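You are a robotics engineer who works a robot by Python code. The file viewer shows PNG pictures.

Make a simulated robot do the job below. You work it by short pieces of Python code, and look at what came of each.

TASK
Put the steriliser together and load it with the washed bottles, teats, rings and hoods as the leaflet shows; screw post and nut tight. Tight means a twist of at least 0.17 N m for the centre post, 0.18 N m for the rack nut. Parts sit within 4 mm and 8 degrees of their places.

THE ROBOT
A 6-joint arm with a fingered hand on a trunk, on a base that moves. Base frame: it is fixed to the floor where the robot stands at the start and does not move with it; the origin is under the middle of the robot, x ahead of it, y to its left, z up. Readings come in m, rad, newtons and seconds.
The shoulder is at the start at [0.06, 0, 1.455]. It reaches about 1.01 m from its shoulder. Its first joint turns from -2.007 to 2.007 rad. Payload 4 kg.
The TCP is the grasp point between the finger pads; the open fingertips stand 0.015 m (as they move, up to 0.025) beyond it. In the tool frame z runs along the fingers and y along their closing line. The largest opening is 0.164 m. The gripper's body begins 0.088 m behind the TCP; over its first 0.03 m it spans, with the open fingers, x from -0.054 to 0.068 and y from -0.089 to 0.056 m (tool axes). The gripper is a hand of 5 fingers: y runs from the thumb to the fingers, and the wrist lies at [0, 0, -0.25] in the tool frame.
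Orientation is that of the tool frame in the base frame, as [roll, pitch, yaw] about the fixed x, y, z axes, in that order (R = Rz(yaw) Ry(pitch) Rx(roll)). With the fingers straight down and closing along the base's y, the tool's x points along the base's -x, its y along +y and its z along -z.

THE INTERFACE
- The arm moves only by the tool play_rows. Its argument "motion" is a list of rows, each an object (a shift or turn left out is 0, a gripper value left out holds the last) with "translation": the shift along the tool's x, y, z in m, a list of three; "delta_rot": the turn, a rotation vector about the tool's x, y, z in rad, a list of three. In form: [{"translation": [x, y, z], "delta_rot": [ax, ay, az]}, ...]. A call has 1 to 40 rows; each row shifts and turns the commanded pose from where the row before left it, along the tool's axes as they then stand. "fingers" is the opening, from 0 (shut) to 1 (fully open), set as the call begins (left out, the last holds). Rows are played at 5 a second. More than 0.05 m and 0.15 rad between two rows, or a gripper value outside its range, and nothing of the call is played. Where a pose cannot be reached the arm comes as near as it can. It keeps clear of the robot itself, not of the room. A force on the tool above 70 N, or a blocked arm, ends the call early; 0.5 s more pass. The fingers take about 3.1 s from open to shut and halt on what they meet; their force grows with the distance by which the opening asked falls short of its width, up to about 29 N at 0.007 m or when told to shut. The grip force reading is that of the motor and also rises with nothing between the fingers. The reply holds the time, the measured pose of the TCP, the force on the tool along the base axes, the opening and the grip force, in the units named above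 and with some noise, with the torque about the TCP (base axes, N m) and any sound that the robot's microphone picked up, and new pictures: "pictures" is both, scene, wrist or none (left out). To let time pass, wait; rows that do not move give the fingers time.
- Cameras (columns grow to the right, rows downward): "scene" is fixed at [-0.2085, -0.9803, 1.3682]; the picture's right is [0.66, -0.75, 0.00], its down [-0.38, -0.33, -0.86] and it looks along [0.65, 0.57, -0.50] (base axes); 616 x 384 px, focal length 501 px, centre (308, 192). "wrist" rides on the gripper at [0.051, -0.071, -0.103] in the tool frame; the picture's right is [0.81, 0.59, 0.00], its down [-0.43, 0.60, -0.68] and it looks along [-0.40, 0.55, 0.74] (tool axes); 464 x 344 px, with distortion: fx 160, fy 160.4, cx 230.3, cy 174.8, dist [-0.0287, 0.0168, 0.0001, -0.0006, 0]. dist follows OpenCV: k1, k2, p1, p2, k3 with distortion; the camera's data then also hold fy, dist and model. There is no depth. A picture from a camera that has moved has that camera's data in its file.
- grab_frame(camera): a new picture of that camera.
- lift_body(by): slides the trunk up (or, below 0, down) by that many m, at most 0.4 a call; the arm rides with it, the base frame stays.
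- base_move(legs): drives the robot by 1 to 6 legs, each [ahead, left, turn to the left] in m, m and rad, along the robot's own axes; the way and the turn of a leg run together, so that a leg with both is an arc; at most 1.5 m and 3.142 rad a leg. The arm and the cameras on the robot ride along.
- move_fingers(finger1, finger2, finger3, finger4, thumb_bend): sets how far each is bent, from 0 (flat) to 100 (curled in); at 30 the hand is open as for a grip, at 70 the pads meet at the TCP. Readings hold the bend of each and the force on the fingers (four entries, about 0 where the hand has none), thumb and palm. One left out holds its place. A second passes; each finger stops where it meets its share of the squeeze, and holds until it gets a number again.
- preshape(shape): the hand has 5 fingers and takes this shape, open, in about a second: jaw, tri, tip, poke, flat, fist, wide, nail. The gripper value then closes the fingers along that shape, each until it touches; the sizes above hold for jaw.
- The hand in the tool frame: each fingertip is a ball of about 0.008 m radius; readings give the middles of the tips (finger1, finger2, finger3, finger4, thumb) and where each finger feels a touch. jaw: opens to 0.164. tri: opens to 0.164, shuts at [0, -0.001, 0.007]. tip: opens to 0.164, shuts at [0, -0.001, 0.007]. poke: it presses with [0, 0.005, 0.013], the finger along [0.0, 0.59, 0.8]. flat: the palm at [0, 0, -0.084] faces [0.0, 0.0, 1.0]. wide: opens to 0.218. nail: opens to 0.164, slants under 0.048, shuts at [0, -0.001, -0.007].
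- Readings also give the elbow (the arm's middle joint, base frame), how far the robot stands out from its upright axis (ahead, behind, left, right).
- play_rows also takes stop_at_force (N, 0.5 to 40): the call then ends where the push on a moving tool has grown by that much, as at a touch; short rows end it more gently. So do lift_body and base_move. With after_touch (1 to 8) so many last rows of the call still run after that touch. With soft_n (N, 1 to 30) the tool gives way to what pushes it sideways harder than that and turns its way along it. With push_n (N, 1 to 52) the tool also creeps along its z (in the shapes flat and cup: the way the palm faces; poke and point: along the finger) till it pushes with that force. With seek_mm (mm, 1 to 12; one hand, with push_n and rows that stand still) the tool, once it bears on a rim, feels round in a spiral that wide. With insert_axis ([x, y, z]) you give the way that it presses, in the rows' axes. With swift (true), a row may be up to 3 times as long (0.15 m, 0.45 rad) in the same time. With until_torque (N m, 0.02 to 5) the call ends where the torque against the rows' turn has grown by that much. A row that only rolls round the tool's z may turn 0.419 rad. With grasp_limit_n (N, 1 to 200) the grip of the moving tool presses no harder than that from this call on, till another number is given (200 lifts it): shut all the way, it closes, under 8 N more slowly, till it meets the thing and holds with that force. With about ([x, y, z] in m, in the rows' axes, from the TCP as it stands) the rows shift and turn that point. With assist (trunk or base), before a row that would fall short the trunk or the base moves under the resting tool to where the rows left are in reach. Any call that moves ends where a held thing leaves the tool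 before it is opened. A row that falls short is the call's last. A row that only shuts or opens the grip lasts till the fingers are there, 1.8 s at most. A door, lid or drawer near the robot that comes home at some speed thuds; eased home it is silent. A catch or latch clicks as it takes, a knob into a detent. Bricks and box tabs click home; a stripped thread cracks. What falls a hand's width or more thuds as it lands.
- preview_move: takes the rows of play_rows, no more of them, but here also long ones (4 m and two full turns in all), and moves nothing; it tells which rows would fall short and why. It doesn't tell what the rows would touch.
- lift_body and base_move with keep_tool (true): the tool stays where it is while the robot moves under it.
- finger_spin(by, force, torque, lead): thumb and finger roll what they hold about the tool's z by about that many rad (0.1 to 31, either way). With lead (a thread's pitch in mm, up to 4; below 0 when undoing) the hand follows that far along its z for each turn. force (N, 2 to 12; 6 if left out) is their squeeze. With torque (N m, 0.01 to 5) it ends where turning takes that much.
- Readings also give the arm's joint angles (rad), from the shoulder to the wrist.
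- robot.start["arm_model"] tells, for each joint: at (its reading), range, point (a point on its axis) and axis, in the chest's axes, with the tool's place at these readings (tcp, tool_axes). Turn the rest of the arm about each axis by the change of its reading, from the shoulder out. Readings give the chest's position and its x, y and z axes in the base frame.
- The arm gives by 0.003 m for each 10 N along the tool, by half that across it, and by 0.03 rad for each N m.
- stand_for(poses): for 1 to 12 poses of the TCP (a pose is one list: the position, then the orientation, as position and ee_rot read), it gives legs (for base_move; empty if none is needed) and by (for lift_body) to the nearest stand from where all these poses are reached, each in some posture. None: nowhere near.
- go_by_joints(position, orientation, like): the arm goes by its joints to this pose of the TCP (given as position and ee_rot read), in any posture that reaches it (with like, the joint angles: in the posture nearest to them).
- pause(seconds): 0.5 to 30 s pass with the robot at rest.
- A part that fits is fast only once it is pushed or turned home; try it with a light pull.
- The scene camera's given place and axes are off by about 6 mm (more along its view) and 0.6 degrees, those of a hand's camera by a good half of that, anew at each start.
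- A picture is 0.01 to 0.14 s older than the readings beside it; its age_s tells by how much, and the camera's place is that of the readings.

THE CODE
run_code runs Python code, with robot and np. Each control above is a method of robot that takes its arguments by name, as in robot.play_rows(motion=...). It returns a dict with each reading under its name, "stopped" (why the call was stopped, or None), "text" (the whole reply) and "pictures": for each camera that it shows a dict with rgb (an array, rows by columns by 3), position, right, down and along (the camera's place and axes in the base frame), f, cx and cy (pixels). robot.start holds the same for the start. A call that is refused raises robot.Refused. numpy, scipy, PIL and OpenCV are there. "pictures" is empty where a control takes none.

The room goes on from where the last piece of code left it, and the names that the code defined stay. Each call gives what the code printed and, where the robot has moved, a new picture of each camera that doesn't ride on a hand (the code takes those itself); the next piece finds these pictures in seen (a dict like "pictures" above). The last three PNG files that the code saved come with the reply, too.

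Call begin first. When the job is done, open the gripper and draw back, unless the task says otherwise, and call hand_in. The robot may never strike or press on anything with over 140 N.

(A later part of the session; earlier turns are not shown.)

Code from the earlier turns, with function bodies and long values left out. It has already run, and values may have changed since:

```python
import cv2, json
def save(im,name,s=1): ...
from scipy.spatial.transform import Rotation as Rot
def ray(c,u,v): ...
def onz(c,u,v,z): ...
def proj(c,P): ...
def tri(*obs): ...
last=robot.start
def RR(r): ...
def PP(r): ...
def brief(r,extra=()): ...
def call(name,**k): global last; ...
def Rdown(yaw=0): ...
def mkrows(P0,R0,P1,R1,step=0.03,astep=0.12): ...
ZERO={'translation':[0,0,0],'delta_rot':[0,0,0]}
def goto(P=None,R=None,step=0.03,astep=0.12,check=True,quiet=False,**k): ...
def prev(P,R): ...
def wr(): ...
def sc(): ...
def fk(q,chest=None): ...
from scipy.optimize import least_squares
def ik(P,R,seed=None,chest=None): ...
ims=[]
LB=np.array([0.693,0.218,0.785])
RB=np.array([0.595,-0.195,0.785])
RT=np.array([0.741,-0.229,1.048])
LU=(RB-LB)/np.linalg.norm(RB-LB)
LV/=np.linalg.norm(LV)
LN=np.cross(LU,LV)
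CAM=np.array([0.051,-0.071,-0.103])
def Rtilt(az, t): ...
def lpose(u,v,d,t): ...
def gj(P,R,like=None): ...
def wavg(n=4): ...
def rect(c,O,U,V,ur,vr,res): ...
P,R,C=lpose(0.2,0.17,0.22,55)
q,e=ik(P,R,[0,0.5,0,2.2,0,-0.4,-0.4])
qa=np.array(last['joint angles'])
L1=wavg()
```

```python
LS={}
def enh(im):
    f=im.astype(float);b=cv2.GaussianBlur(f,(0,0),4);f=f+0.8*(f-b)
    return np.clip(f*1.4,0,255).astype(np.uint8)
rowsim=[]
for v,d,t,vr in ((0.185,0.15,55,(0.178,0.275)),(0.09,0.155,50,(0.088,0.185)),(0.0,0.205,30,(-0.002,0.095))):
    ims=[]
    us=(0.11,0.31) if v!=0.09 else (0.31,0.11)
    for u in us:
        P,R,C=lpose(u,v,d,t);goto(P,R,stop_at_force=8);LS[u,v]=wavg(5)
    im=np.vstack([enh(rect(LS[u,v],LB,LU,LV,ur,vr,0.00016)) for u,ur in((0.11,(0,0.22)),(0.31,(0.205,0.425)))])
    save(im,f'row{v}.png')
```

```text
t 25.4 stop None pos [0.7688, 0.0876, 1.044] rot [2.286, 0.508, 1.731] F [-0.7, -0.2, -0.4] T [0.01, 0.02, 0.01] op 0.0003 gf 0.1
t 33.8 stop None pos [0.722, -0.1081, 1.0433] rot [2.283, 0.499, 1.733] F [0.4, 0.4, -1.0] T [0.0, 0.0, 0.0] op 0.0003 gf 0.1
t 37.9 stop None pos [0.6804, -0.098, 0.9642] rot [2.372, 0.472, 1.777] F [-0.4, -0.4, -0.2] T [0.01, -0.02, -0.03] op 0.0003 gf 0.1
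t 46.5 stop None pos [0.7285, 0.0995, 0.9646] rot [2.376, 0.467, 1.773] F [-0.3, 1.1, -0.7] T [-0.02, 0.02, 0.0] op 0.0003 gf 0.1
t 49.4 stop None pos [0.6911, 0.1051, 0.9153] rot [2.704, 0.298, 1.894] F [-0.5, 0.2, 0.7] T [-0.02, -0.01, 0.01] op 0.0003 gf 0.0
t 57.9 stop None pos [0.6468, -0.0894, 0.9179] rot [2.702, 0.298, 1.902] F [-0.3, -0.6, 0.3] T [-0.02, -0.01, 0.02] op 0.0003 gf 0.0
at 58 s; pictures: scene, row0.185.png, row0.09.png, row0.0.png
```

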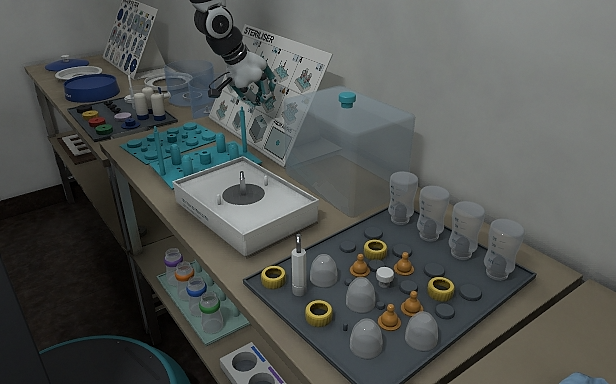

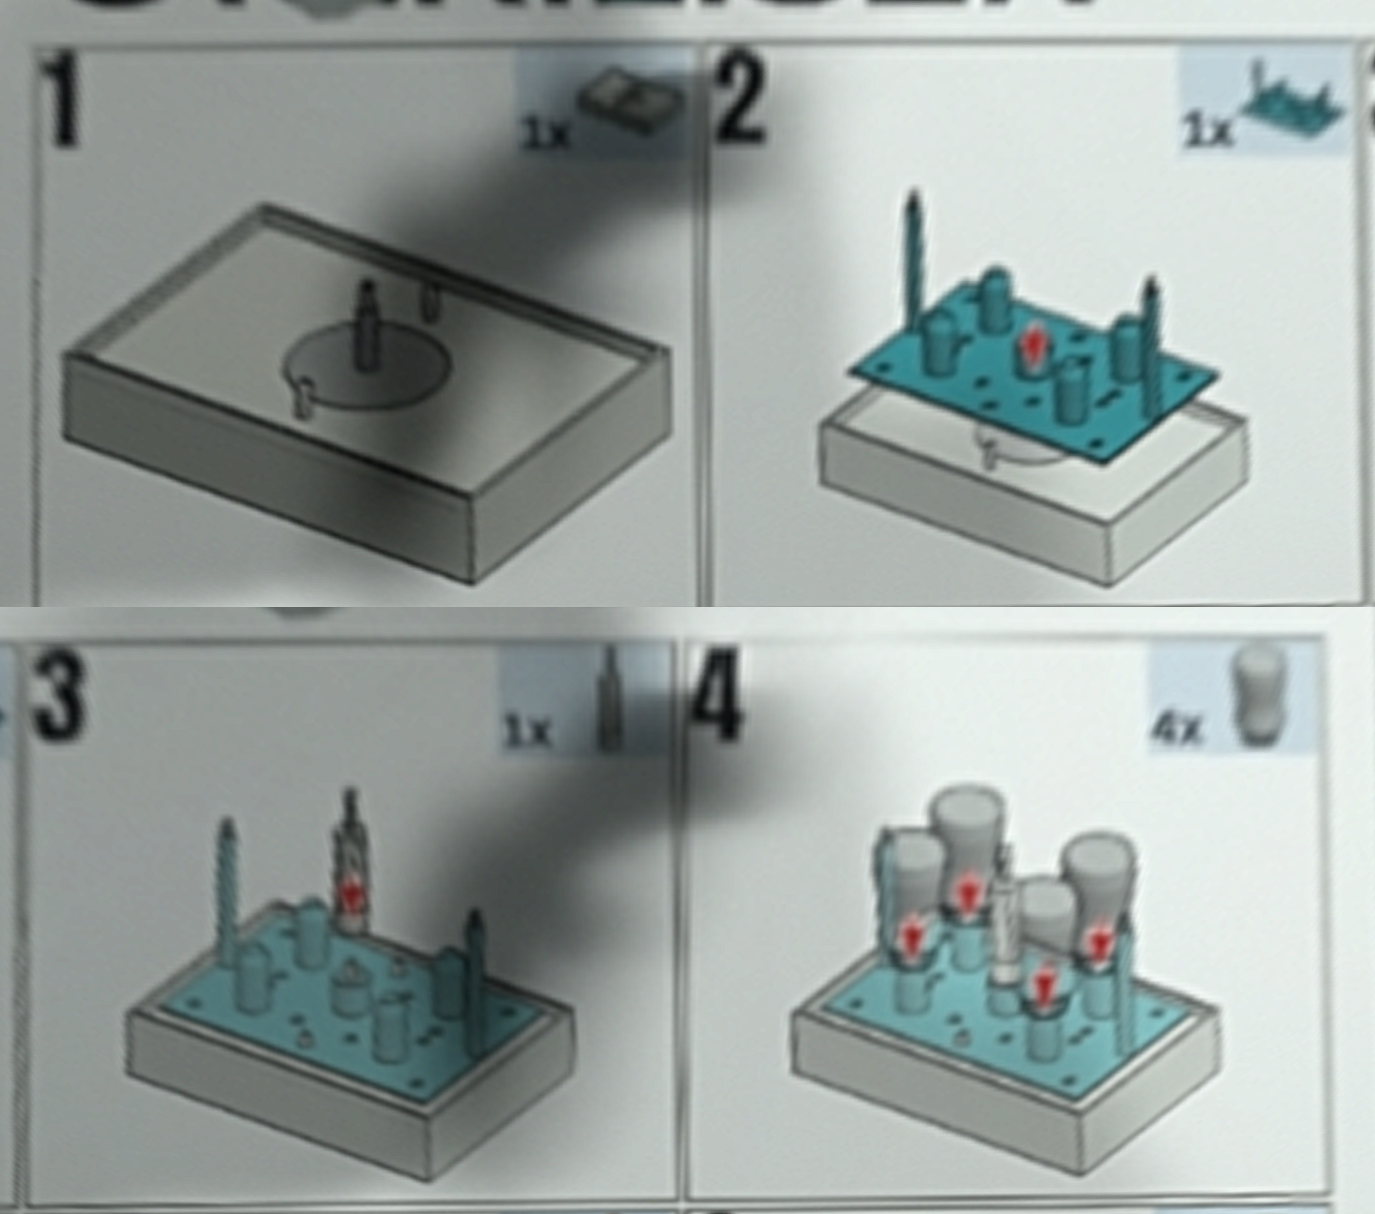

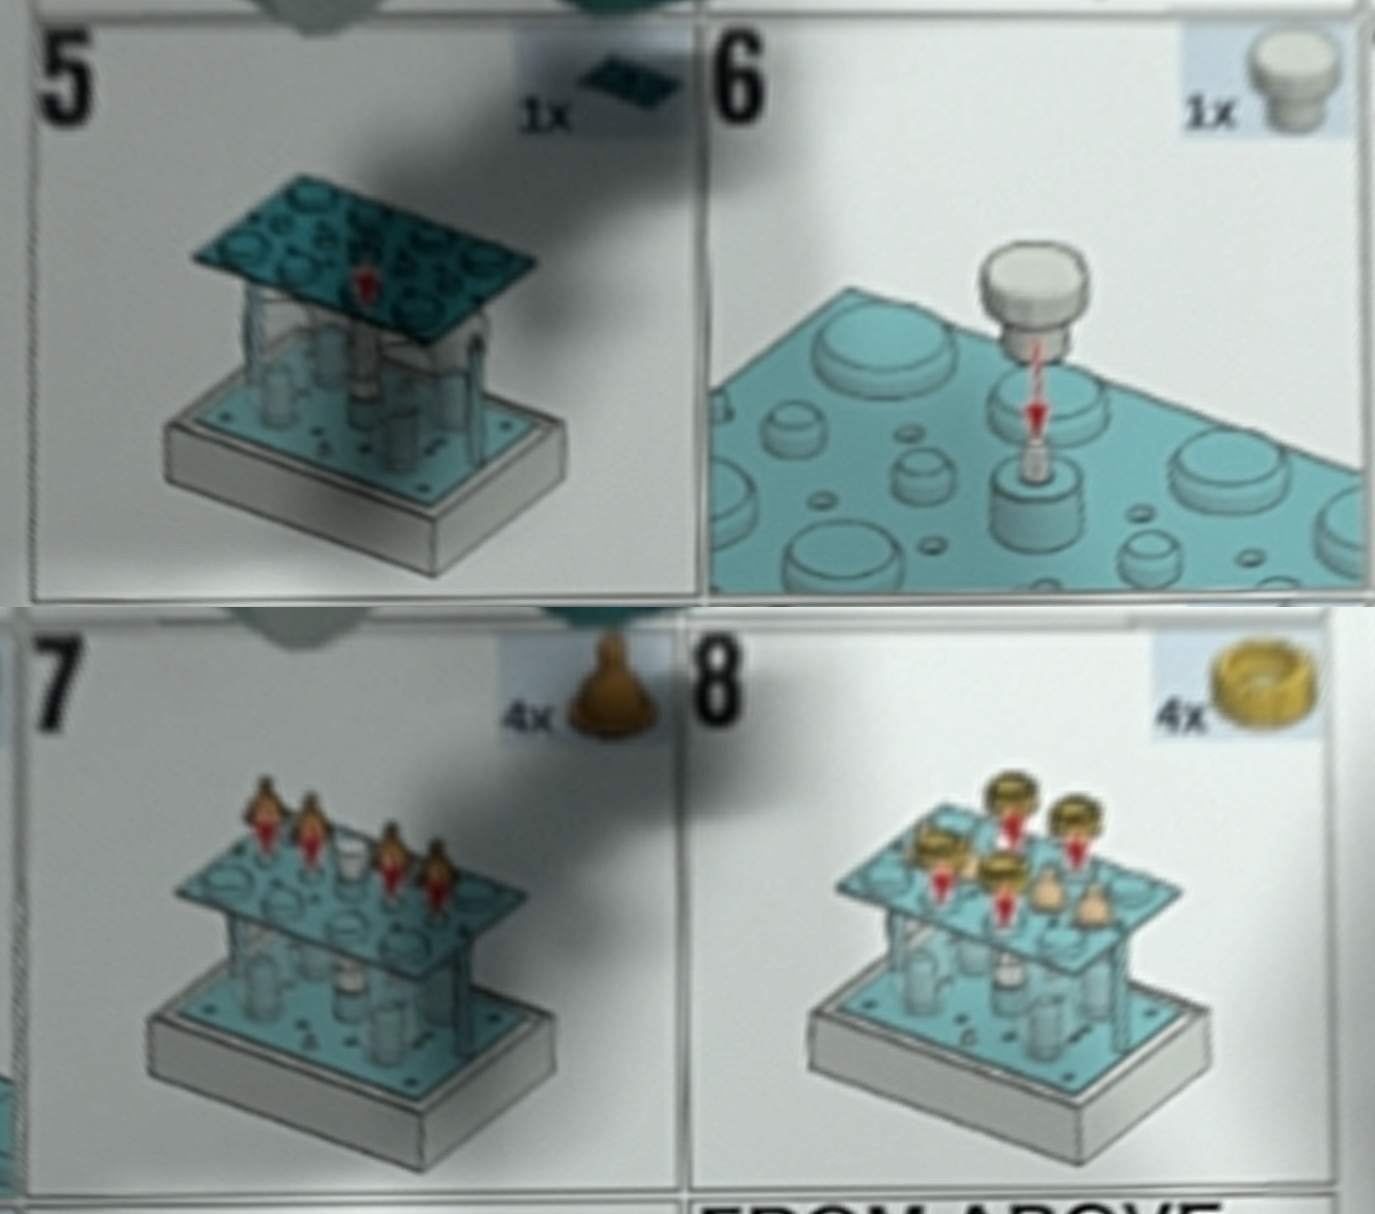

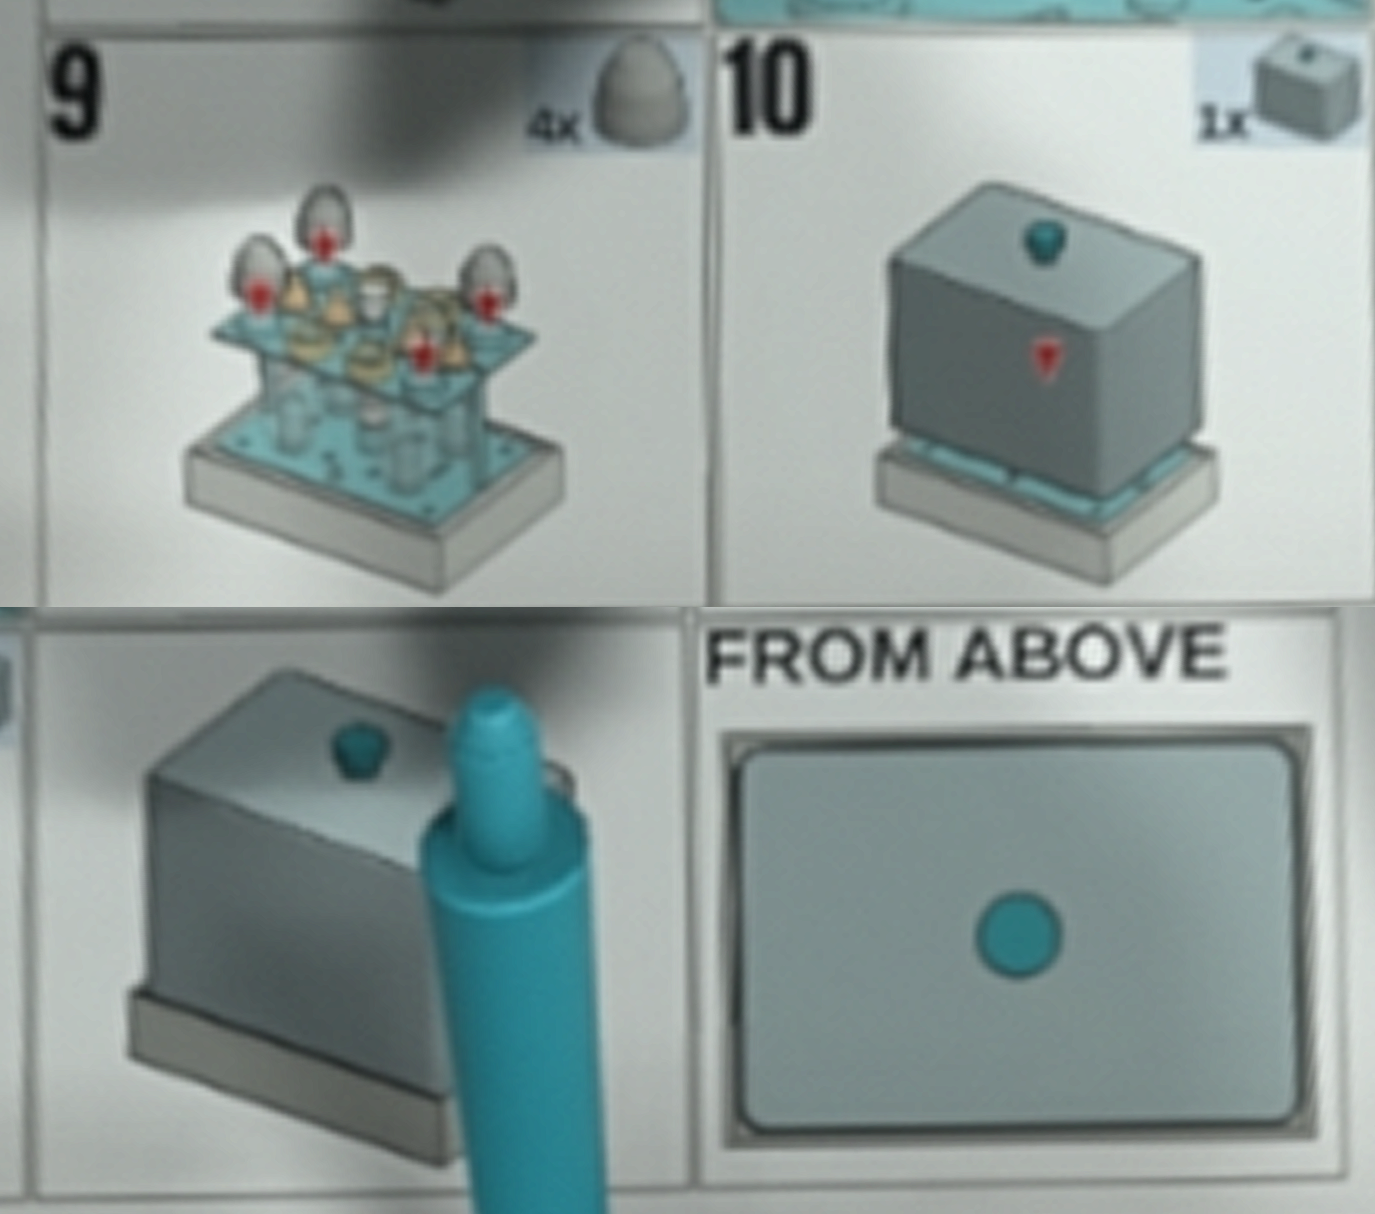

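```python
goto(PP(last)+np.array([-0.02,0.04,0.09]),stop_at_force=8)
goto(PP(last)+np.array([-0.08,0.04,0.06]))
P=np.array([0.52,0.0,1.08]);R=Rdown(-68)
q,e=ik(P,R,[0,0.5,0,2.2,0,0.4,-0.4]);gj(P,R,q)
for i in range(4):
    a=wr();print(a['position'],a['along'],a['right'])
for i in range(5):
    r=call('pause',seconds=0.5);brief(r,['robot x, y, heading','chest position'])
save(a['rgb'][::-1,::-1],'w.png',2)
```

```text
t 62.4 stop None pos [0.6267, -0.0488, 1.0075] rot [2.702, 0.298, 1.902] F [-0.2, -0.4, 0.8] T [0.01, 0.03, -0.01] op 0.0003 gf 0.0
t 63.9 stop None pos [0.547, -0.0103, 1.0655] rot [2.702, 0.298, 1.902] F [0.0, -0.4, -0.1] T [-0.02, 0.02, -0.01] op 0.0003 gf 0.0
t 65.8 stop None pos [0.5195, 0.0, 1.0803] rot [3.141, 0.004, 1.956] F [0.4, -0.8, 0.0] T [0.0, -0.01, -0.01] op 0.0003 gf 0.1 joint angles:[0.002, 0.737, 0.0, 2.011, -0.003, 0.391, -0.386]
[0.4336 0.0215 1.184 ] [ 0.6599 -0.1647 -0.7331] [ 0.2403  0.9707 -0.0016]
[0.4336 0.0215 1.184 ] [ 0.6599 -0.1647 -0.7331] [ 0.2403  0.9707 -0.0016]
[0.4336 0.0215 1.184 ] [ 0.6599 -0.1647 -0.7331] [ 0.2403  0.9707 -0.0016]
[0.4336 0.0215 1.184 ] [ 0.6599 -0.1647 -0.7331] [ 0.2403  0.9707 -0.0016]
t 66.3 stop None pos [0.5196, 0.0, 1.0803] rot [3.139, 0.004, 1.956] F [-0.4, 0.5, -0.2] T [0.01, 0.0, -0.01] op 0.0003 gf 0.0 robot x, y, heading:[-0.0004, -0.0017, 0.0] chest position:[0.0033, 0.0014, 1.4542]
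t 66.9 stop None pos [0.5195, 0.0, 1.0802] rot [3.139, 0.004, 1.956] F [0.6, 0.0, -1.2] T [0.03, -0.03, -0.04] op 0.0003 gf 0.1 robot x, y, heading:[-0.0004, -0.0017, 0.0] chest position:[0.0033, 0.0014, 1.4542]
t 67.4 stop None pos [0.5195, 0.0, 1.0803] rot [3.139, 0.004, 1.956] F [0.0, -0.5, 0.4] T [-0.02, 0.02, 0.05] op 0.0003 gf 0.2 robot x, y, heading:[-0.0004, -0.0017, 0.0] chest position:[0.0033, 0.0014, 1.4542]
t 67.9 stop None pos [0.5195, 0.0, 1.0803] rot [3.139, 0.004, 1.956] F [0.2, 0.0, 0.3] T [0.03, 0.02, -0.01] op 0.0003 gf 0.1 robot x, y, heading:[-0.0004, -0.0017, 0.0] chest position:[0.0033, 0.0014, 1.4542]
t 68.4 stop None pos [0.5195, 0.0, 1.0803] rot [3.139, 0.004, 1.956] F [-0.4, 0.0, 0.1] T [0.0, 0.0, 0.0] op 0.0003 gf 0.0 robot x, y, heading:[-0.0004, -0.0017, 0.0] chest position:[0.0033, 0.0014, 1.4542]
at 68 s; pictures: scene, w.png
```

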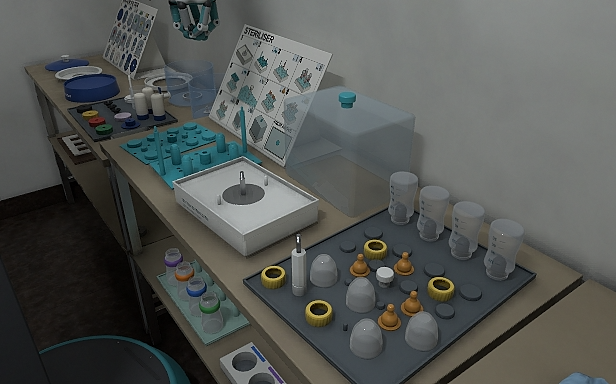

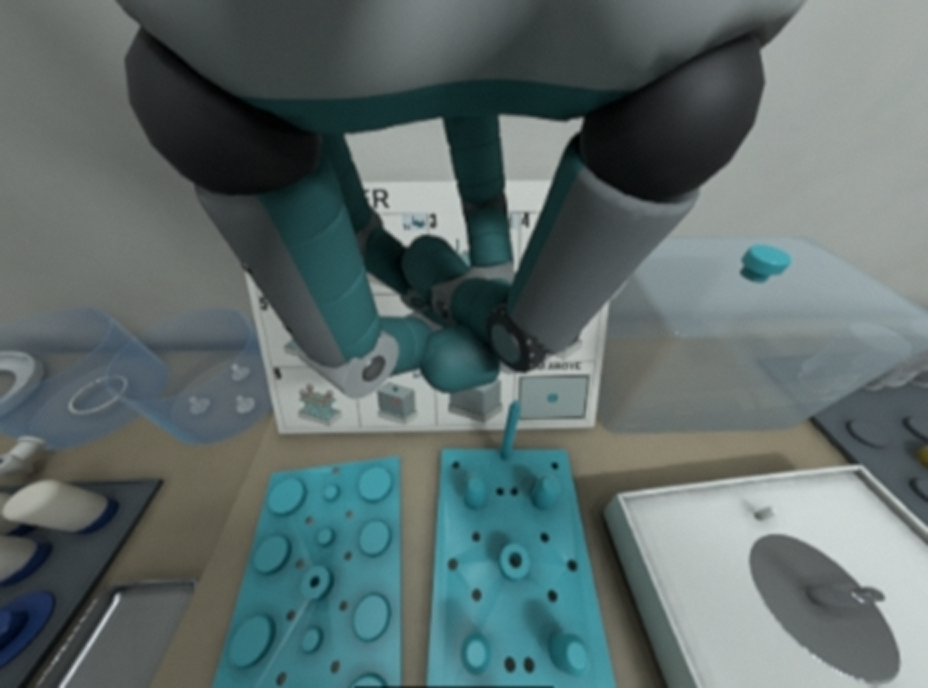

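```python
def wv(n=3):
    c=wavg(n);c['P']=PP(last);c['R']=RR(last);return c
X_=np.array([1.,0,0]);Y_=np.array([0,1.,0]);Z_=np.array([0,0,1.])
def top(c,ctr,z,half=0.15,res=0.0005):
    # picture: up=+x, right=-y
    return rect(c,np.array([ctr[0],ctr[1],z]),-Y_,X_,(-half,half),(-half,half),res)
def campose(ctr,az,z,back=0.04,t=0):
    R=Rtilt(az,t);d=np.array([np.cos(np.radians(az)),np.sin(np.radians(az)),0])
    C=np.array([ctr[0],ctr[1],z])-back*d
    return C-R@CAM,R
CAL=[]
ctr=(0.476,-0.037)
for az in (-14,40,95,-70,-125,-180):
    P,R=campose(ctr,az,1.075,0.06)
    if az==-70: goto(campose(ctr,10,1.075,0.06)[0],Rtilt(10,0),quiet=True)
    print(ik(P,R))
    goto(P,R);call('pause',seconds=0.5);CAL.append(wv())
ims=[top(c,ctr,0.793) for c in CAL]
save(np.vstack([np.hstack(ims[:3]),np.hstack(ims[3:])]),'r.png')
```

```text
(array([ 0.1034,  1.0068,  0.    ,  1.9243,  0.0091,  0.2089, -0.4962]), 0.0)
t 69.7 stop None pos [0.5026, -0.044, 0.9725] rot [-3.138, -0.004, 1.955] F [0.9, 0.9, -0.2] T [-0.03, 0.0, 0.04] op 0.0003 gf 0.1
(array([ 0.0489,  0.9998,  0.    ,  1.949 ,  0.0083,  0.1909, -1.3835]), 0.0)
t 72.3 stop None pos [0.496, -0.019, 0.9722] rot [3.141, -0.001, 2.896] F [1.0, 0.2, -0.2] T [0.0, 0.0, -0.02] op 0.0003 gf 0.1
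(array([ 0.0294,  0.9823,  0.    ,  2.0199,  0.0119,  0.1375, -2.3275]), 0.0)
t 75.1 stop None pos [0.473, -0.0077, 0.9705] rot [-3.141, -0.004, -2.421] F [0.2, 0.0, 0.2] T [0.02, -0.01, 0.0] op 0.0003 gf 0.0
(array([0.1521, 0.9948, 0.    , 1.9687, 0.0103, 0.1763, 0.4313]), 0.0)
t 81.8 stop None pos [0.4858, -0.0633, 0.9731] rot [3.14, 0.001, 0.978] F [0.1, 0.5, 0.0] T [0.0, -0.02, -0.02] op 0.0003 gf 0.1
(array([0.1542, 0.9773, 0.    , 2.0429, 0.0141, 0.1196, 1.3852]), 0.0)
t 84.6 stop None pos [0.4605, -0.0594, 0.9717] rot [3.14, 0.003, 0.012] F [0.3, -0.6, -1.2] T [0.01, -0.01, 0.0] op 0.0003 gf 0.1
(array([0.1021, 0.9688, 0.    , 2.0848, 0.0182, 0.0863, 2.3931]), 0.0)
t 87.2 stop None pos [0.4471, -0.0367, 0.9707] rot [-3.138, -0.002, -0.941] F [0.6, -0.2, -0.3] T [0.01, 0.01, -0.02] op 0.0003 gf 0.1
at 88 s; pictures: scene, r.png
```

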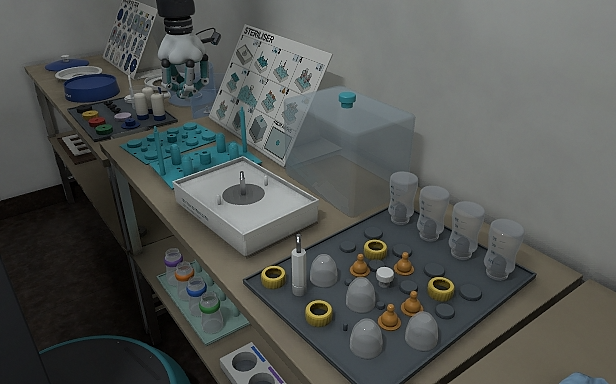

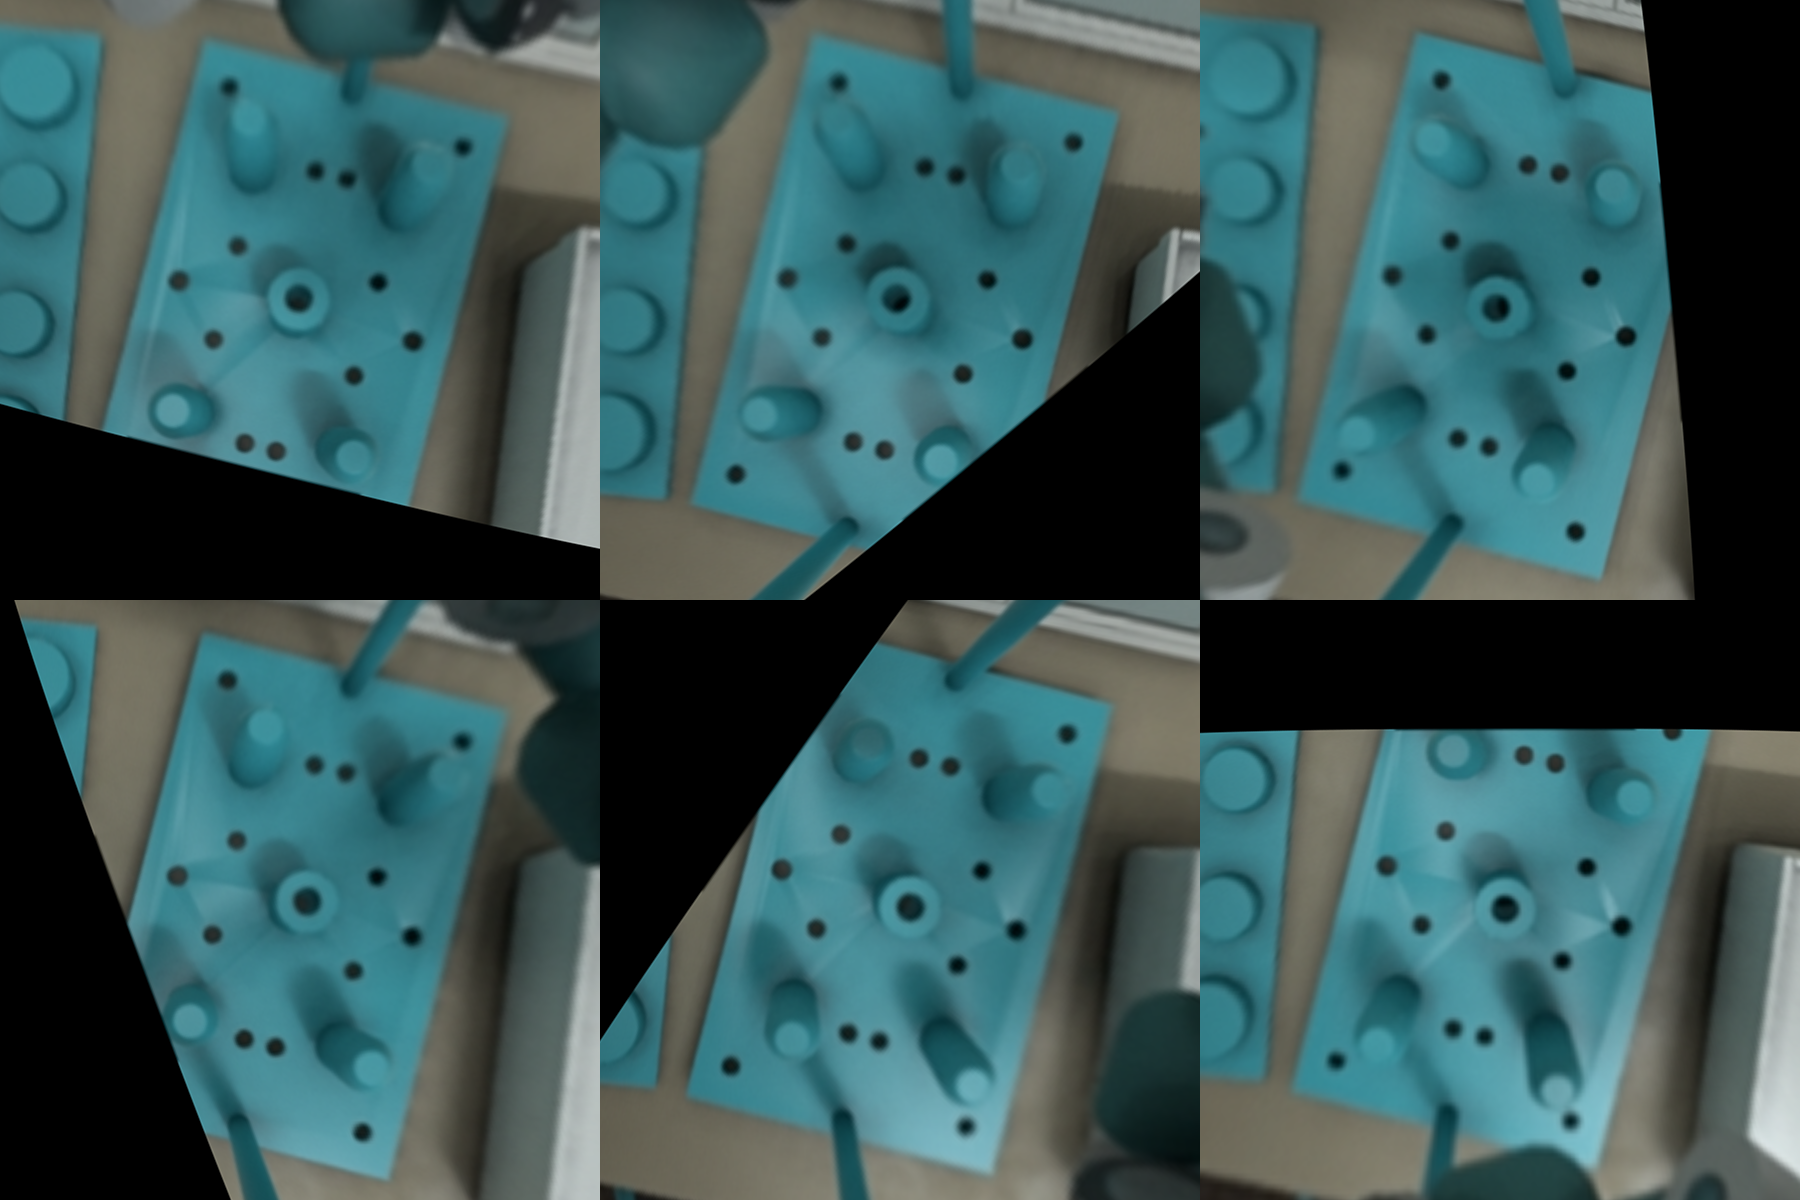

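```python
for az,z,back,t in ((-150,1.2,0.08,0),(-60,1.2,0.08,0),(30,1.2,0.08,0),(-14,1.04,0.0,-15),(-14,1.035,0.02,-8),(-70,1.04,0.03,-8)):
    P,R=campose(ctr,az,z,back,t)
    print(P,ik(P,R))
    if P[2]<0.90: continue
    goto(P,R,quiet=True);call('pause',seconds=0.5);CAL.append(wv())
def px2w(ctr,z,u,v,half=0.15,res=0.0005): return np.array([ctr[0]+half-v*res,ctr[1]+half-u*res,z])
H0=[(229,88),(463,147),(315,171),(347,179),(238,245),(179,281),(213,339),(378,282),(413,341),(354,375),(245,443),(276,451),(132,474),(364,536)]
H0=[px2w(ctr,0.793,*h) for h in H0]
def blob(c,Pw,r=0.012,res=0.0002,rh=0.0042):
    im=top(c,Pw,Pw[2],r,res).astype(float)
    if (im.sum(2)==0).mean()>0.02: return None
    g=im[...,1]+im[...,2]-1.0*im[...,0]
    d=cv2.GaussianBlur(g,(0,0),rh/res*0.6)
    v,u=np.unravel_index(np.argmin(d),d.shape)
    for it in range(4):
        yy,xx=np.mgrid[:g.shape[0],:g.shape[1]];rr=np.hypot(xx-u,yy-v)*res
        ring=g[(rr>rh*1.6)&(rr<rh*2.0)]
        if len(ring)==0: return None
        bg=np.median(ring);lo=g[rr<rh*0.4].mean()
        if bg-lo<60 or np.percentile(ring,3)<lo+0.65*(bg-lo): return None
        wg=np.clip((bg-0.3*(bg-lo)-g)/(0.4*(bg-lo)),0,1)*(rr<rh*1.6)
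        u,v=(wg*xx).sum()/wg.sum(),(wg*yy).sum()/wg.sum()
    return proj(c,px2w(Pw,Pw[2],u,v,r,res))
OBS=[]
for i,c in enumerate(CAL):
    for j,h in enumerate(H0):
        b=blob(c,h)
        if b is not None: OBS.append((i,j,b))
print(len(OBS),np.bincount([o[0] for o in OBS]))
def fix(c,x):
    Rc=np.stack([c['right'],c['down'],c['along']],1)
    U,S,Vt=np.linalg.svd(Rc);Rc=U@Vt
    d=dict(c);d['position']=c['position']+Rc@x[:3];Rn=Rc@Rot.from_rotvec(x[3:6]).as_matrix()
    d['right'],d['down'],d['along']=Rn.T;return d
def res_(x):
    Hs=x[6:].reshape(-1,3);cs=[fix(c,x[:6]) for c in CAL]
    return np.concatenate([proj(cs[i],Hs[j])-b for i,j,b in OBS])
o=least_squares(res_,np.r_[np.zeros(6),np.ravel(H0)],loss='soft_l1',f_scale=0.3,x_scale=0.001)
print(o.x[:6],o.x[6:].reshape(-1,3),np.std(res_(o.x)))
rr=res_(o.x).reshape(-1,2)
for i in range(len(CAL)): print(i,np.mean([r for r,ob in zip(rr,OBS) if ob[0]==i],0),np.std([r for r,ob in zip(rr,OBS) if ob[0]==i],0))
print(np.sqrt(np.diag(np.linalg.inv(o.jac.T@o.jac)))[:9]*0.2)
```

```text
[ 0.4698 -0.0411  1.097 ] (array([0.1054, 0.6245, 0.    , 2.1775, 0.0051, 0.3379, 1.8795]), 0.0)
[ 0.4801 -0.0432  1.097 ] (array([0.1051, 0.6408, 0.    , 2.1449, 0.0048, 0.3544, 0.3094]), 0.0)
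[ 0.4822 -0.0329  1.097 ] (array([ 0.0803,  0.6421,  0.    ,  2.1415,  0.0047,  0.3564, -1.2366]), 0.0)
[ 0.5322 -0.0505  0.9179] (array([ 0.1295,  1.2708,  0.    ,  1.4869,  0.0525,  0.6431, -0.5598]), 0.0)
[ 0.5268 -0.0492  0.9208] (array([ 0.1192,  1.2038,  0.    ,  1.6335,  0.0447,  0.441 , -0.5449]), 0.0)
[ 0.4909 -0.0765  0.9258] (array([ 0.2474,  1.1494,  0.    ,  1.8001,  0.4177,  0.2931, -0.0603]), 0.0)
141 [10 12 12 13 13 11 13 13 12 10 10 12]
[ 0.002   0.0017  0.0031  0.0001 -0.0531  0.0684] [[ 0.5892 -0.0138  0.7902]
 [ 0.5489 -0.1291  0.7909]
 [ 0.5435 -0.0538  0.7911]
 [ 0.5382 -0.0691  0.792 ]
 [ 0.5092 -0.0116  0.7907]
 [ 0.4942  0.0196  0.79  ]
 [ 0.4633  0.0047  0.7907]
 [ 0.4849 -0.0803  0.7909]
 [ 0.4538 -0.0952  0.7908]
 [ 0.439  -0.064   0.791 ]
 [ 0.4102 -0.0065  0.792 ]
 [ 0.4112 -0.0189  0.8126]
 [ 0.3992  0.0525  0.7925]
 [ 0.3585 -0.0611  0.7925]] 1.0589436218303707
0 [-0.7958  0.5533] [0.1566 0.1108]
1 [-0.1475 -0.8504] [0.9315 1.0499]
2 [-0.1751 -1.1477] [0.4208 3.4953]
3 [0.3772 0.1938] [0.6133 0.2085]
4 [-0.2098 -0.6241] [0.2439 0.2122]
5 [0.4176 0.698 ] [1.5463 0.8792]
6 [0.0911 0.0042] [0.2853 0.2047]
7 [-0.1359 -0.3585] [0.5923 0.3207]
8 [0.1439 0.2851] [1.0353 0.4172]
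9 [ 0.2825 -0.343 ] [1.1079 0.3079]
10 [0.6615 0.0402] [0.1377 0.106 ]
11 [0.0215 0.5057] [0.3516 0.4316]
[0.0004 0.0006 0.001  0.0009 0.0047 0.006  0.0007 0.0009 0.0011]
at 104 s; pictures: scene
```

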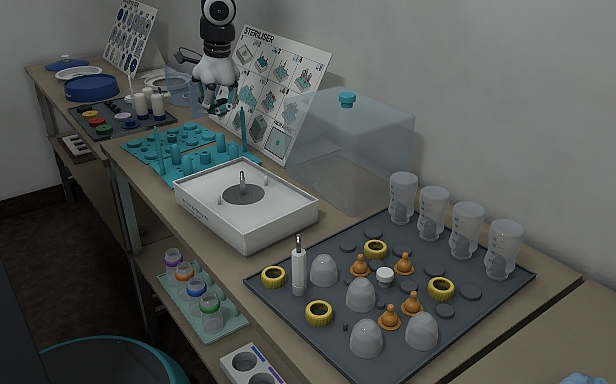

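```python
goto(PP(last)+[0,0,0.06],quiet=True)
for cxy,az in (((0.42,0.13),-60),((0.50,0.16),-100),((0.56,0.13),-170),((0.45,0.06),60),((0.40,-0.20),60),((0.44,-0.2),100),((0.36,-0.1),20)):
    P,R=campose(cxy,az,1.09,0.0)
    if az==60 and cxy[1]>0: goto([0.5,0.1,1.0],Rtilt(-55,0),quiet=True)
    print(P,ik(P,R))
    goto(P,R,quiet=True);call('pause',seconds=0.5);CAL.append(wv())
def fitcal(x0,Hs,obs):
    def res_(x):
        Hs=x[6:].reshape(-1,3);cs=[fix(c,x[:6]) for c in CAL]
        return np.r_[np.concatenate([proj(cs[i],Hs[j])-b for i,j,b in obs]),x[:3]/0.004*0.3,x[3:6]/0.006*0.3]
    o=least_squares(res_,np.r_[x0,np.ravel(Hs)],loss='soft_l1',f_scale=0.5,x_scale=0.001)
    return o,res_(o.x)[:-6].reshape(-1,2)
xc=np.zeros(6);Hs=np.array(H0)
for it in range(3):
    OBS=[]
    for i,c in enumerate(CAL):
        for j,h in enumerate(Hs):
            cf=fix(c,xc);b=blob(cf,h)
            if b is not None and np.linalg.norm(onz(cf,*b,h[2])-h)<(0.007 if it==0 else 0.004): OBS.append((i,j,b))
    o,rr=fitcal(xc,Hs,OBS);xc=o.x[:6];Hs=o.x[6:].reshape(-1,3)
print(xc,Hs,np.std(rr))
for i in range(len(CAL)):
    r_=[r for r,ob in zip(rr,OBS) if ob[0]==i]
    if r_: print(i,len(r_),np.mean(r_,0),np.std(r_,0))
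print(np.sqrt(np.diag(np.linalg.inv(o.jac.T@o.jac)))[:9]*0.3)
```

```text
[0.4641 0.0545 0.987 ] (array([-0.1316,  0.9372,  0.    ,  2.0598,  0.006 ,  0.1424,  0.5446]), 0.0)
[0.4853 0.0738 0.987 ] (array([-0.1663,  0.952 ,  0.    ,  1.9883,  0.0086,  0.1991,  1.2751]), 0.0)
[0.474  0.1144 0.987 ] (array([-0.2647,  0.9498,  0.    ,  1.9957,  0.0074,  0.1937,  2.5963]), 0.0)
[0.4933 0.1359 0.987 ] (array([-0.2993,  0.9714,  0.    ,  1.9203,  0.0055,  0.2474, -1.3814]), 0.0)
[ 0.4433 -0.1241  0.987 ] (array([ 0.3219,  0.9345,  0.    ,  2.0668,  0.0212,  0.1393, -2.0182]), 0.0)
[ 0.4244 -0.114   0.987 ] (array([ 0.3088,  0.921 ,  0.    ,  2.1291,  0.018 ,  0.0902, -2.7002]), 0.0)
[ 0.442  -0.0697  0.987 ] (array([ 0.1857,  0.9243,  0.    ,  2.1117,  0.0136,  0.104 , -1.1766]), 0.0)
[-0.0011  0.0017  0.0042  0.0005  0.0003 -0.0007] [[ 0.5852 -0.0049  0.794 ]
 [ 0.5558 -0.1213  0.7938]
 [ 0.5441 -0.0476  0.7931]
 [ 0.5399 -0.0633  0.7939]
 [ 0.5065 -0.0091  0.7934]
 [ 0.4892  0.0202  0.7932]
 [ 0.4601  0.003   0.7934]
 [ 0.4886 -0.0788  0.7933]
 [ 0.4593 -0.0962  0.7929]
 [ 0.4422 -0.0667  0.7932]
 [ 0.4088 -0.0125  0.7937]
 [ 0.4048 -0.0281  0.7937]
 [ 0.3927  0.0449  0.794 ]
 [ 0.3626 -0.0712  0.7934]] 0.4450330494916894
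0 10 [-0.6649  0.6724] [0.0998 0.0995]
1 12 [ 0.258  -0.4859] [0.1342 0.1606]
2 13 [-0.2292 -0.1832] [0.0823 0.2158]
3 13 [0.6169 0.2982] [0.2572 0.1332]
4 13 [ 0.2607 -0.7744] [0.1227 0.1905]
5 12 [0.0666 0.3018] [0.1007 0.1552]
6 13 [-0.0455 -0.1578] [0.0757 0.1179]
7 12 [-0.3697 -0.3544] [0.066  0.1143]
8 12 [0.2302 0.5357] [0.1187 0.1084]
9 10 [-0.477  -0.3922] [0.1243 0.1846]
10 10 [0.9963 0.0866] [0.2193 0.1456]
11 12 [-0.4098  0.4522] [0.1336 0.0571]
12 9 [-0.9217 -0.6412] [0.154  0.1826]
13 6 [0.0565 0.4605] [0.0663 0.1343]
14 11 [-0.1227 -0.2028] [0.1447 0.1414]
15 1 [0.1961 0.5425] [0. 0.]
16 7 [0.1284 0.1183] [0.0888 0.132 ]
17 10 [0.0974 0.179 ] [0.1991 0.1621]
18 13 [0.2724 0.1077] [0.0864 0.1208]
[0.0003 0.0004 0.0006 0.001  0.0008 0.0008 0.0003 0.0002 0.0009]
at 130 s; pictures: scene
```

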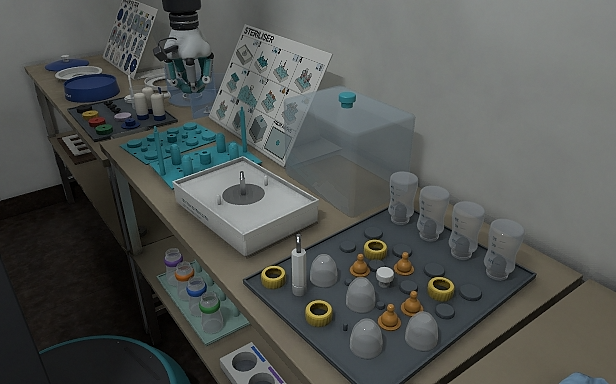

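```python
TG=[campose(ctr,az,1.075,0.06) for az in (-14,40,95,-70,-125,-180)]+[campose(ctr,*a) for a in ((-150,1.2,0.08,0),(-60,1.2,0.08,0),(30,1.2,0.08,0),(-14,1.04,0.0,-15),(-14,1.035,0.02,-8),(-70,1.04,0.03,-8))]+[campose(cxy,az,1.09,0.0) for cxy,az in (((0.42,0.13),-60),((0.50,0.16),-100),((0.56,0.13),-170),((0.45,0.06),60),((0.40,-0.20),60),((0.44,-0.2),100),((0.36,-0.1),20))]
for i,(c,(P,R)) in enumerate(zip(CAL,TG)):
    cf=fix(c,xc)
    e=np.mean([onz(cf,*b,Hs[j][2])-Hs[j] for ii,j,b in OBS if ii==i],0)
    Rc=np.stack([c['right'],c['down'],c['along']],1)
    print(i,(c['P']-P)*1000,Rot.from_matrix(c['R']@R.T).as_rotvec()*1000,'err',e[:2]*1000,c['R'].T@(c['position']-c['P']),Rot.from_matrix(c['R'].T@Rc).as_rotvec())
```

```text
0 [-0.2172 -0.526   0.6   ] [2.3623 4.8297 0.2384] err [-0.808   1.3365] [ 0.0521 -0.0713 -0.1026] [-0.7192 -0.2347  0.5967]
1 [-0.6989 -0.0857  0.2   ] [ 4.9422  0.8166 -5.2511] err [0.7864 0.0938] [ 0.051  -0.0696 -0.1042] [-0.7151 -0.2348  0.5983]
2 [-0.1393  1.9283 -1.5   ] [-3.0728  2.6285  1.0088] err [-0.3514  0.1682] [ 0.0516 -0.0714 -0.1045] [-0.7181 -0.2324  0.5972]
3 [ 0.0784 -0.8979  1.2   ] [0.3308 0.4918 2.6156] err [-1.0607  0.0699] [ 0.0506 -0.0731 -0.1032] [-0.7219 -0.2331  0.5971]
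4 [-0.1615  0.2301 -0.3   ] [-1.6396  2.9746 -3.4509] err [-0.9991 -0.6263] [ 0.0502 -0.0705 -0.1047] [-0.7196 -0.2326  0.5965]
5 [-1.2827  0.7729 -1.    ] [ 0.5008 -4.0812  3.4814] err [0.4182 0.1123] [ 0.052  -0.0711 -0.1044] [-0.719  -0.2336  0.6007]
6 [ 0.6871 -0.9818 -0.5   ] [ 2.4585 -3.2959 -6.1174] err [-0.2298 -0.2214] [ 0.0511 -0.07   -0.1044] [-0.7202 -0.2348  0.5974]
7 [-0.2182  0.1871  0.8   ] [-4.8414  3.8855  4.0779] err [ 1.037  -0.1712] [ 0.0515 -0.069  -0.1048] [-0.7192 -0.2335  0.6007]
8 [ 1.8129 -0.8182  0.8   ] [ 3.6872 -0.5583 -5.7154] err [-0.6218 -0.9635] [ 0.0526 -0.07   -0.1038] [-0.7154 -0.2355  0.5987]
9 [-1.8783  0.5195 -1.0844] [-1.6502 -0.5097  1.6442] err [0.6482 0.4987] [ 0.0509 -0.0714 -0.1042] [-0.7203 -0.2326  0.598 ]
10 [ 0.0054 -0.8229 -0.5363] [1.0728 2.9831 3.0717] err [-0.4795 -1.3123] [ 0.0504 -0.0715 -0.1031] [-0.7167 -0.234   0.5984]
11 [0.6115 0.3231 1.5637] [ 5.8212 -2.2951  2.376 ] err [0.3428 0.714 ] [ 0.0524 -0.0718 -0.1013] [-0.7185 -0.2353  0.5996]
12 [ 0.8818 -1.0309 -0.5   ] [-4.7094 -0.737  -1.9121] err [ 2.0238 -0.2911] [ 0.0522 -0.0696 -0.1039] [-0.7199 -0.2337  0.5994]
13 [ 0.1141 -0.7287 -0.3   ] [-4.0779  2.4684 -4.7804] err [0.0459 1.0075] [ 0.0508 -0.0723 -0.1026] [-0.7192 -0.2328  0.5985]
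14 [-0.8929  1.3455 -0.2   ] [0.9351 3.2653 1.9473] err [-0.2679 -0.3855] [ 0.0511 -0.0696 -0.1034] [-0.7178 -0.2333  0.5972]
15 [ 0.7009  1.158  -0.8   ] [ 2.7857 -1.721  -2.1245] err [-0.2769 -0.4857] [ 0.0537 -0.072  -0.1046] [-0.7183 -0.2336  0.5989]
16 [-0.4991 -2.842   0.8   ] [ 2.7857 -1.721  -2.1245] err [ 0.1313 -0.3635] [ 0.0519 -0.0705 -0.1034] [-0.7203 -0.2335  0.5979]
17 [-0.6545  0.0929 -0.2   ] [ 1.7593  4.6901 -3.2634] err [ 0.1888 -0.3962] [ 0.0511 -0.0702 -0.104 ] [-0.7157 -0.2316  0.5989]
18 [-1.0836  1.4572 -1.3   ] [-4.6472  3.1116  6.8193] err [ 0.0152 -0.5754] [ 0.0506 -0.0715 -0.1046] [-0.72   -0.2332  0.5981]
at 130 s; pictures: none, as the robot has not moved
```

```python
goto(*campose(ctr,-14,1.075,0.06),quiet=True)
CP,CR=PP(last),RR(last)
Cm=np.mean([c['R'].T@(c['position']-c['P']) for c in CAL],0)
Rm=Rot.from_matrix([c['R'].T@np.stack([c['right'],c['down'],c['along']],1) for c in CAL]).mean().as_matrix()
print(Cm,Rm)
rng=np.random.default_rng(0);EX=[]
P00,R00=CP.copy(),CR.copy()
for i in range(12):
    P=P00+rng.uniform(-0.02,0.02,3)*[1,1,0.3];R=Rot.from_rotvec([0,0,rng.uniform(-0.3,0.3)]).as_matrix()@R00
    call('play_rows',motion=mkrows(CP,CR,P,R)+[ZERO]*2);CP,CR=P,R
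    c=wv(2);c['CP']=P;c['CR']=R;c['q']=last['joint angles'];EX.append(c)
def camfrom(c,P,R):
    d=dict(c);d['position']=P+R@Cm;d['right'],d['down'],d['along']=(R@Rm).T;return d
T=[]
for c in EX:
    cf=fix(c,xc);bs=[(j,blob(cf,h)) for j,h in enumerate(Hs)];bs=[(j,b) for j,b in bs if b is not None and np.linalg.norm(onz(cf,*b,Hs[j][2])-Hs[j])<0.004]
    es=[np.mean([onz(fix(cc,xc),*b,Hs[j][2])-Hs[j] for j,b in bs],0)[:2] for cc in (c,camfrom(c,c['P'],c['R']),camfrom(c,c['CP'],c['CR']))]
    Rc=np.stack([c['right'],c['down'],c['along']],1)
    T.append(np.r_[c['P']-c['CP'],Rot.from_matrix(c['R']@c['CR'].T).as_rotvec(),c['position']-c['CP']-c['CR']@Cm,Rot.from_matrix(Rc@Rm.T@c['CR'].T).as_rotvec(),np.ravel(es)]*1000)
T=np.array(T);print(np.round(T,1));print(np.round(T.mean(0),2));print(np.round(T.std(0),2))
```

```text
[ 0.0515 -0.0709 -0.1038] [[ 0.8092 -0.4323 -0.3979]
 [ 0.5875  0.5956  0.5478]
 [ 0.0002 -0.6771  0.7359]]
[[ 0.6 -1.5  0.4 -1.4  3.9  9.1 -0.4 -2.2  0.8 -1.4  3.3 10.5  1.   0.4  1.8  0.5  1.9  2.3]
 [ 0.1 -1.4  0.8  2.1  2.3 -1.7 -0.4 -1.7  1.5 -0.1  1.5 -0.9  1.  -0.   1.3  0.9  1.5  2. ]
 [-0.8 -0.8  0.7  1.   0.1 -0.6 -0.3 -1.1  1.2  0.8  0.2 -1.8  0.6  0.5  0.1  1.   0.9  1.7]
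 [-1.1 -1.2  2.6 -2.9  4.6 -0.4 -0.5 -1.3  1.8 -1.8  5.4 -0.1 -0.2  0.5  0.2  0.4  1.6  2.4]
 [-1.2 -2.   0.7  0.6  1.3  0.4 -0.8 -2.6  1.9 -0.4 -0.1 -0.1  0.3 -0.4 -0.7  0.6  0.6  2.5]
 [-1.2 -1.3  0.6 -1.4  2.7  1.7 -1.3 -1.2  1.6 -0.5  1.7  1.7 -0.2  0.4 -0.5  0.1  1.1  1.6]
 [ 0.9 -1.3  0.3  0.6 -0.8  6.5 -0.2 -3.1  1.3  1.3 -0.7  7.6  0.4 -1.   1.2 -0.2  0.1  1.1]
 [ 0.2 -1.2  0.5 -1.2  3.8  1.7 -0.3 -0.3  1.9 -1.9  4.7  2.5 -0.6  0.8  0.3  0.1  0.6  1.7]
 [-0.5 -2.3 -0.3 -6.6  1.3  3.9 -0.3 -1.6  0.2 -5.   2.5  3.4 -0.6  0.8 -0.6  0.1  0.3  3.5]
 [-0.2 -1.8  0.7 -1.7 -4.7  2.3  0.4 -1.1  0.9 -0.5 -2.7  0.5  0.5  0.8 -0.  -0.1 -0.9  2.2]
 [ 0.2 -1.6  0.2 -2.9 -0.8  5.3 -0.6 -1.2  1.  -3.3 -2.7  4.9  0.2 -0.2 -0.  -0.5 -0.4  1.7]
 [-1.  -1.8  0.9 -4.5  0.1 -1.9 -0.2 -2.2  1.6 -3.9  0.4 -1.2  0.8 -1.  -0.  -0.1  0.7  2.6]]
[-0.34 -1.51  0.68 -1.51  1.14  2.18 -0.42 -1.64  1.31 -1.4   1.12  2.25  0.28  0.12  0.25  0.23  0.66  2.09]
[0.71 0.37 0.67 2.36 2.49 3.27 0.37 0.75 0.48 1.82 2.47 3.64 0.53 0.63 0.74 0.43 0.79 0.61]
at 147 s; pictures: scene
```

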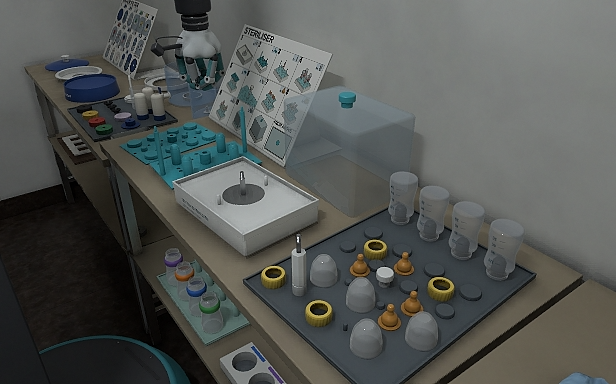

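```python
CP,CR=PP(last),RR(last)
def anchor(r=None):
    global CP,CR
    r=r or last; CP,CR=PP(r),RR(r)
def blend(r,K=0.35):
    global CP,CR
    e=PP(r)-CP;ea=Rot.from_matrix(CR.T@RR(r)).as_rotvec()
    if np.linalg.norm(e)>0.004 or np.linalg.norm(ea)>0.02: K=1
    CP=CP+K*e;CR=CR@Rot.from_rotvec(K*ea).as_matrix()
def goto(P=None,R=None,step=0.03,astep=0.12,check=True,quiet=False,K=0.35,settle=0,**k):
    global CP,CR
    P=CP.copy() if P is None else np.array(P,float); R=CR.copy() if R is None else R
    rows=mkrows(CP,CR,P,R,step,astep)+[ZERO]*settle
    for i in range(0,len(rows),40):
        r=call('play_rows',motion=rows[i:i+40],**k)
        if r['stopped']: break
    e=np.linalg.norm(PP(r)-P);ea=np.linalg.norm(Rot.from_matrix(RR(r).T@R).as_rotvec())
    if r['stopped'] or 'push_n' in k or 'soft_n' in k: anchor(r)
    else: CP,CR=P,R;blend(r,K)
    if not quiet or r['stopped']: brief(r)
    if 'sound' in r['text']: print([l for l in r['text'].split('\n') if 'sound' in l])
    if check and (r['stopped'] or e>0.006 or ea>0.04):
        print(r['text']); raise RuntimeError(f'goto off {e:.4f} {ea:.3f}')
    return r
def gj(P,R,like=None):
    k={} if like is None else {'like':list(map(float,like))}
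    r=call('go_by_joints',position=list(map(float,P)),orientation=Rot.from_matrix(R).as_euler('xyz').tolist(),**k);brief(r,['joint angles']);anchor(r);return r
def wv(n=3):
    # calibrated wrist view, pose blended from camera data, TCP reading and summed rows
    c=wavg(n);Rc=np.stack([c['right'],c['down'],c['along']],1)
    Ps=[c['position'],PP(last)+RR(last)@Cm,CP+CR@Cm];Rs=Rot.from_matrix([Rc,RR(last)@Rm,CR@Rm])
    wts=[0.45,0.3,0.25]
    c['position']=np.average(Ps,0,wts);Rc=Rs.mean(wts).as_matrix();c['right'],c['down'],c['along']=Rc.T
    c['R']=Rc@Rm.T;c['P']=c['position']-c['R']@Cm
    return fix(c,xc)
CALF=[fix(c,xc) for c in CAL]
SV=[]
goto([0.45,-0.1,1.12],Rtilt(-14,0),quiet=True)
for cxy,az in (((0.36,-0.25),-14),((0.36,-0.40),-60),((0.33,-0.5),-60)):
    P,R=campose(cxy,az,1.22,0.0);print(ik(P,R))
    goto(P,R,quiet=True,settle=2);SV.append(wv())
save(top(SV[0],(0.48,-0.3),0.835,0.3,0.0006),'a.png')
save(top(SV[2],(0.42,-0.66),0.795,0.3,0.0006),'b.png')
save(SV[1]['rgb'][::-1,::-1],'w.png',2)
```

```text
(array([ 0.6196,  0.6643,  0.    ,  1.9966,  0.0049,  0.4799, -1.0078]), 0.0)
(array([ 0.9495,  0.8737,  0.    ,  1.5642,  0.0028,  0.7033, -0.5326]), 0.0)
(array([ 1.0739,  1.035 ,  0.    ,  1.2448,  0.0018,  0.861 , -0.6561]), 0.0)
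at 157 s; pictures: scene, a.png, b.png, w.png
```

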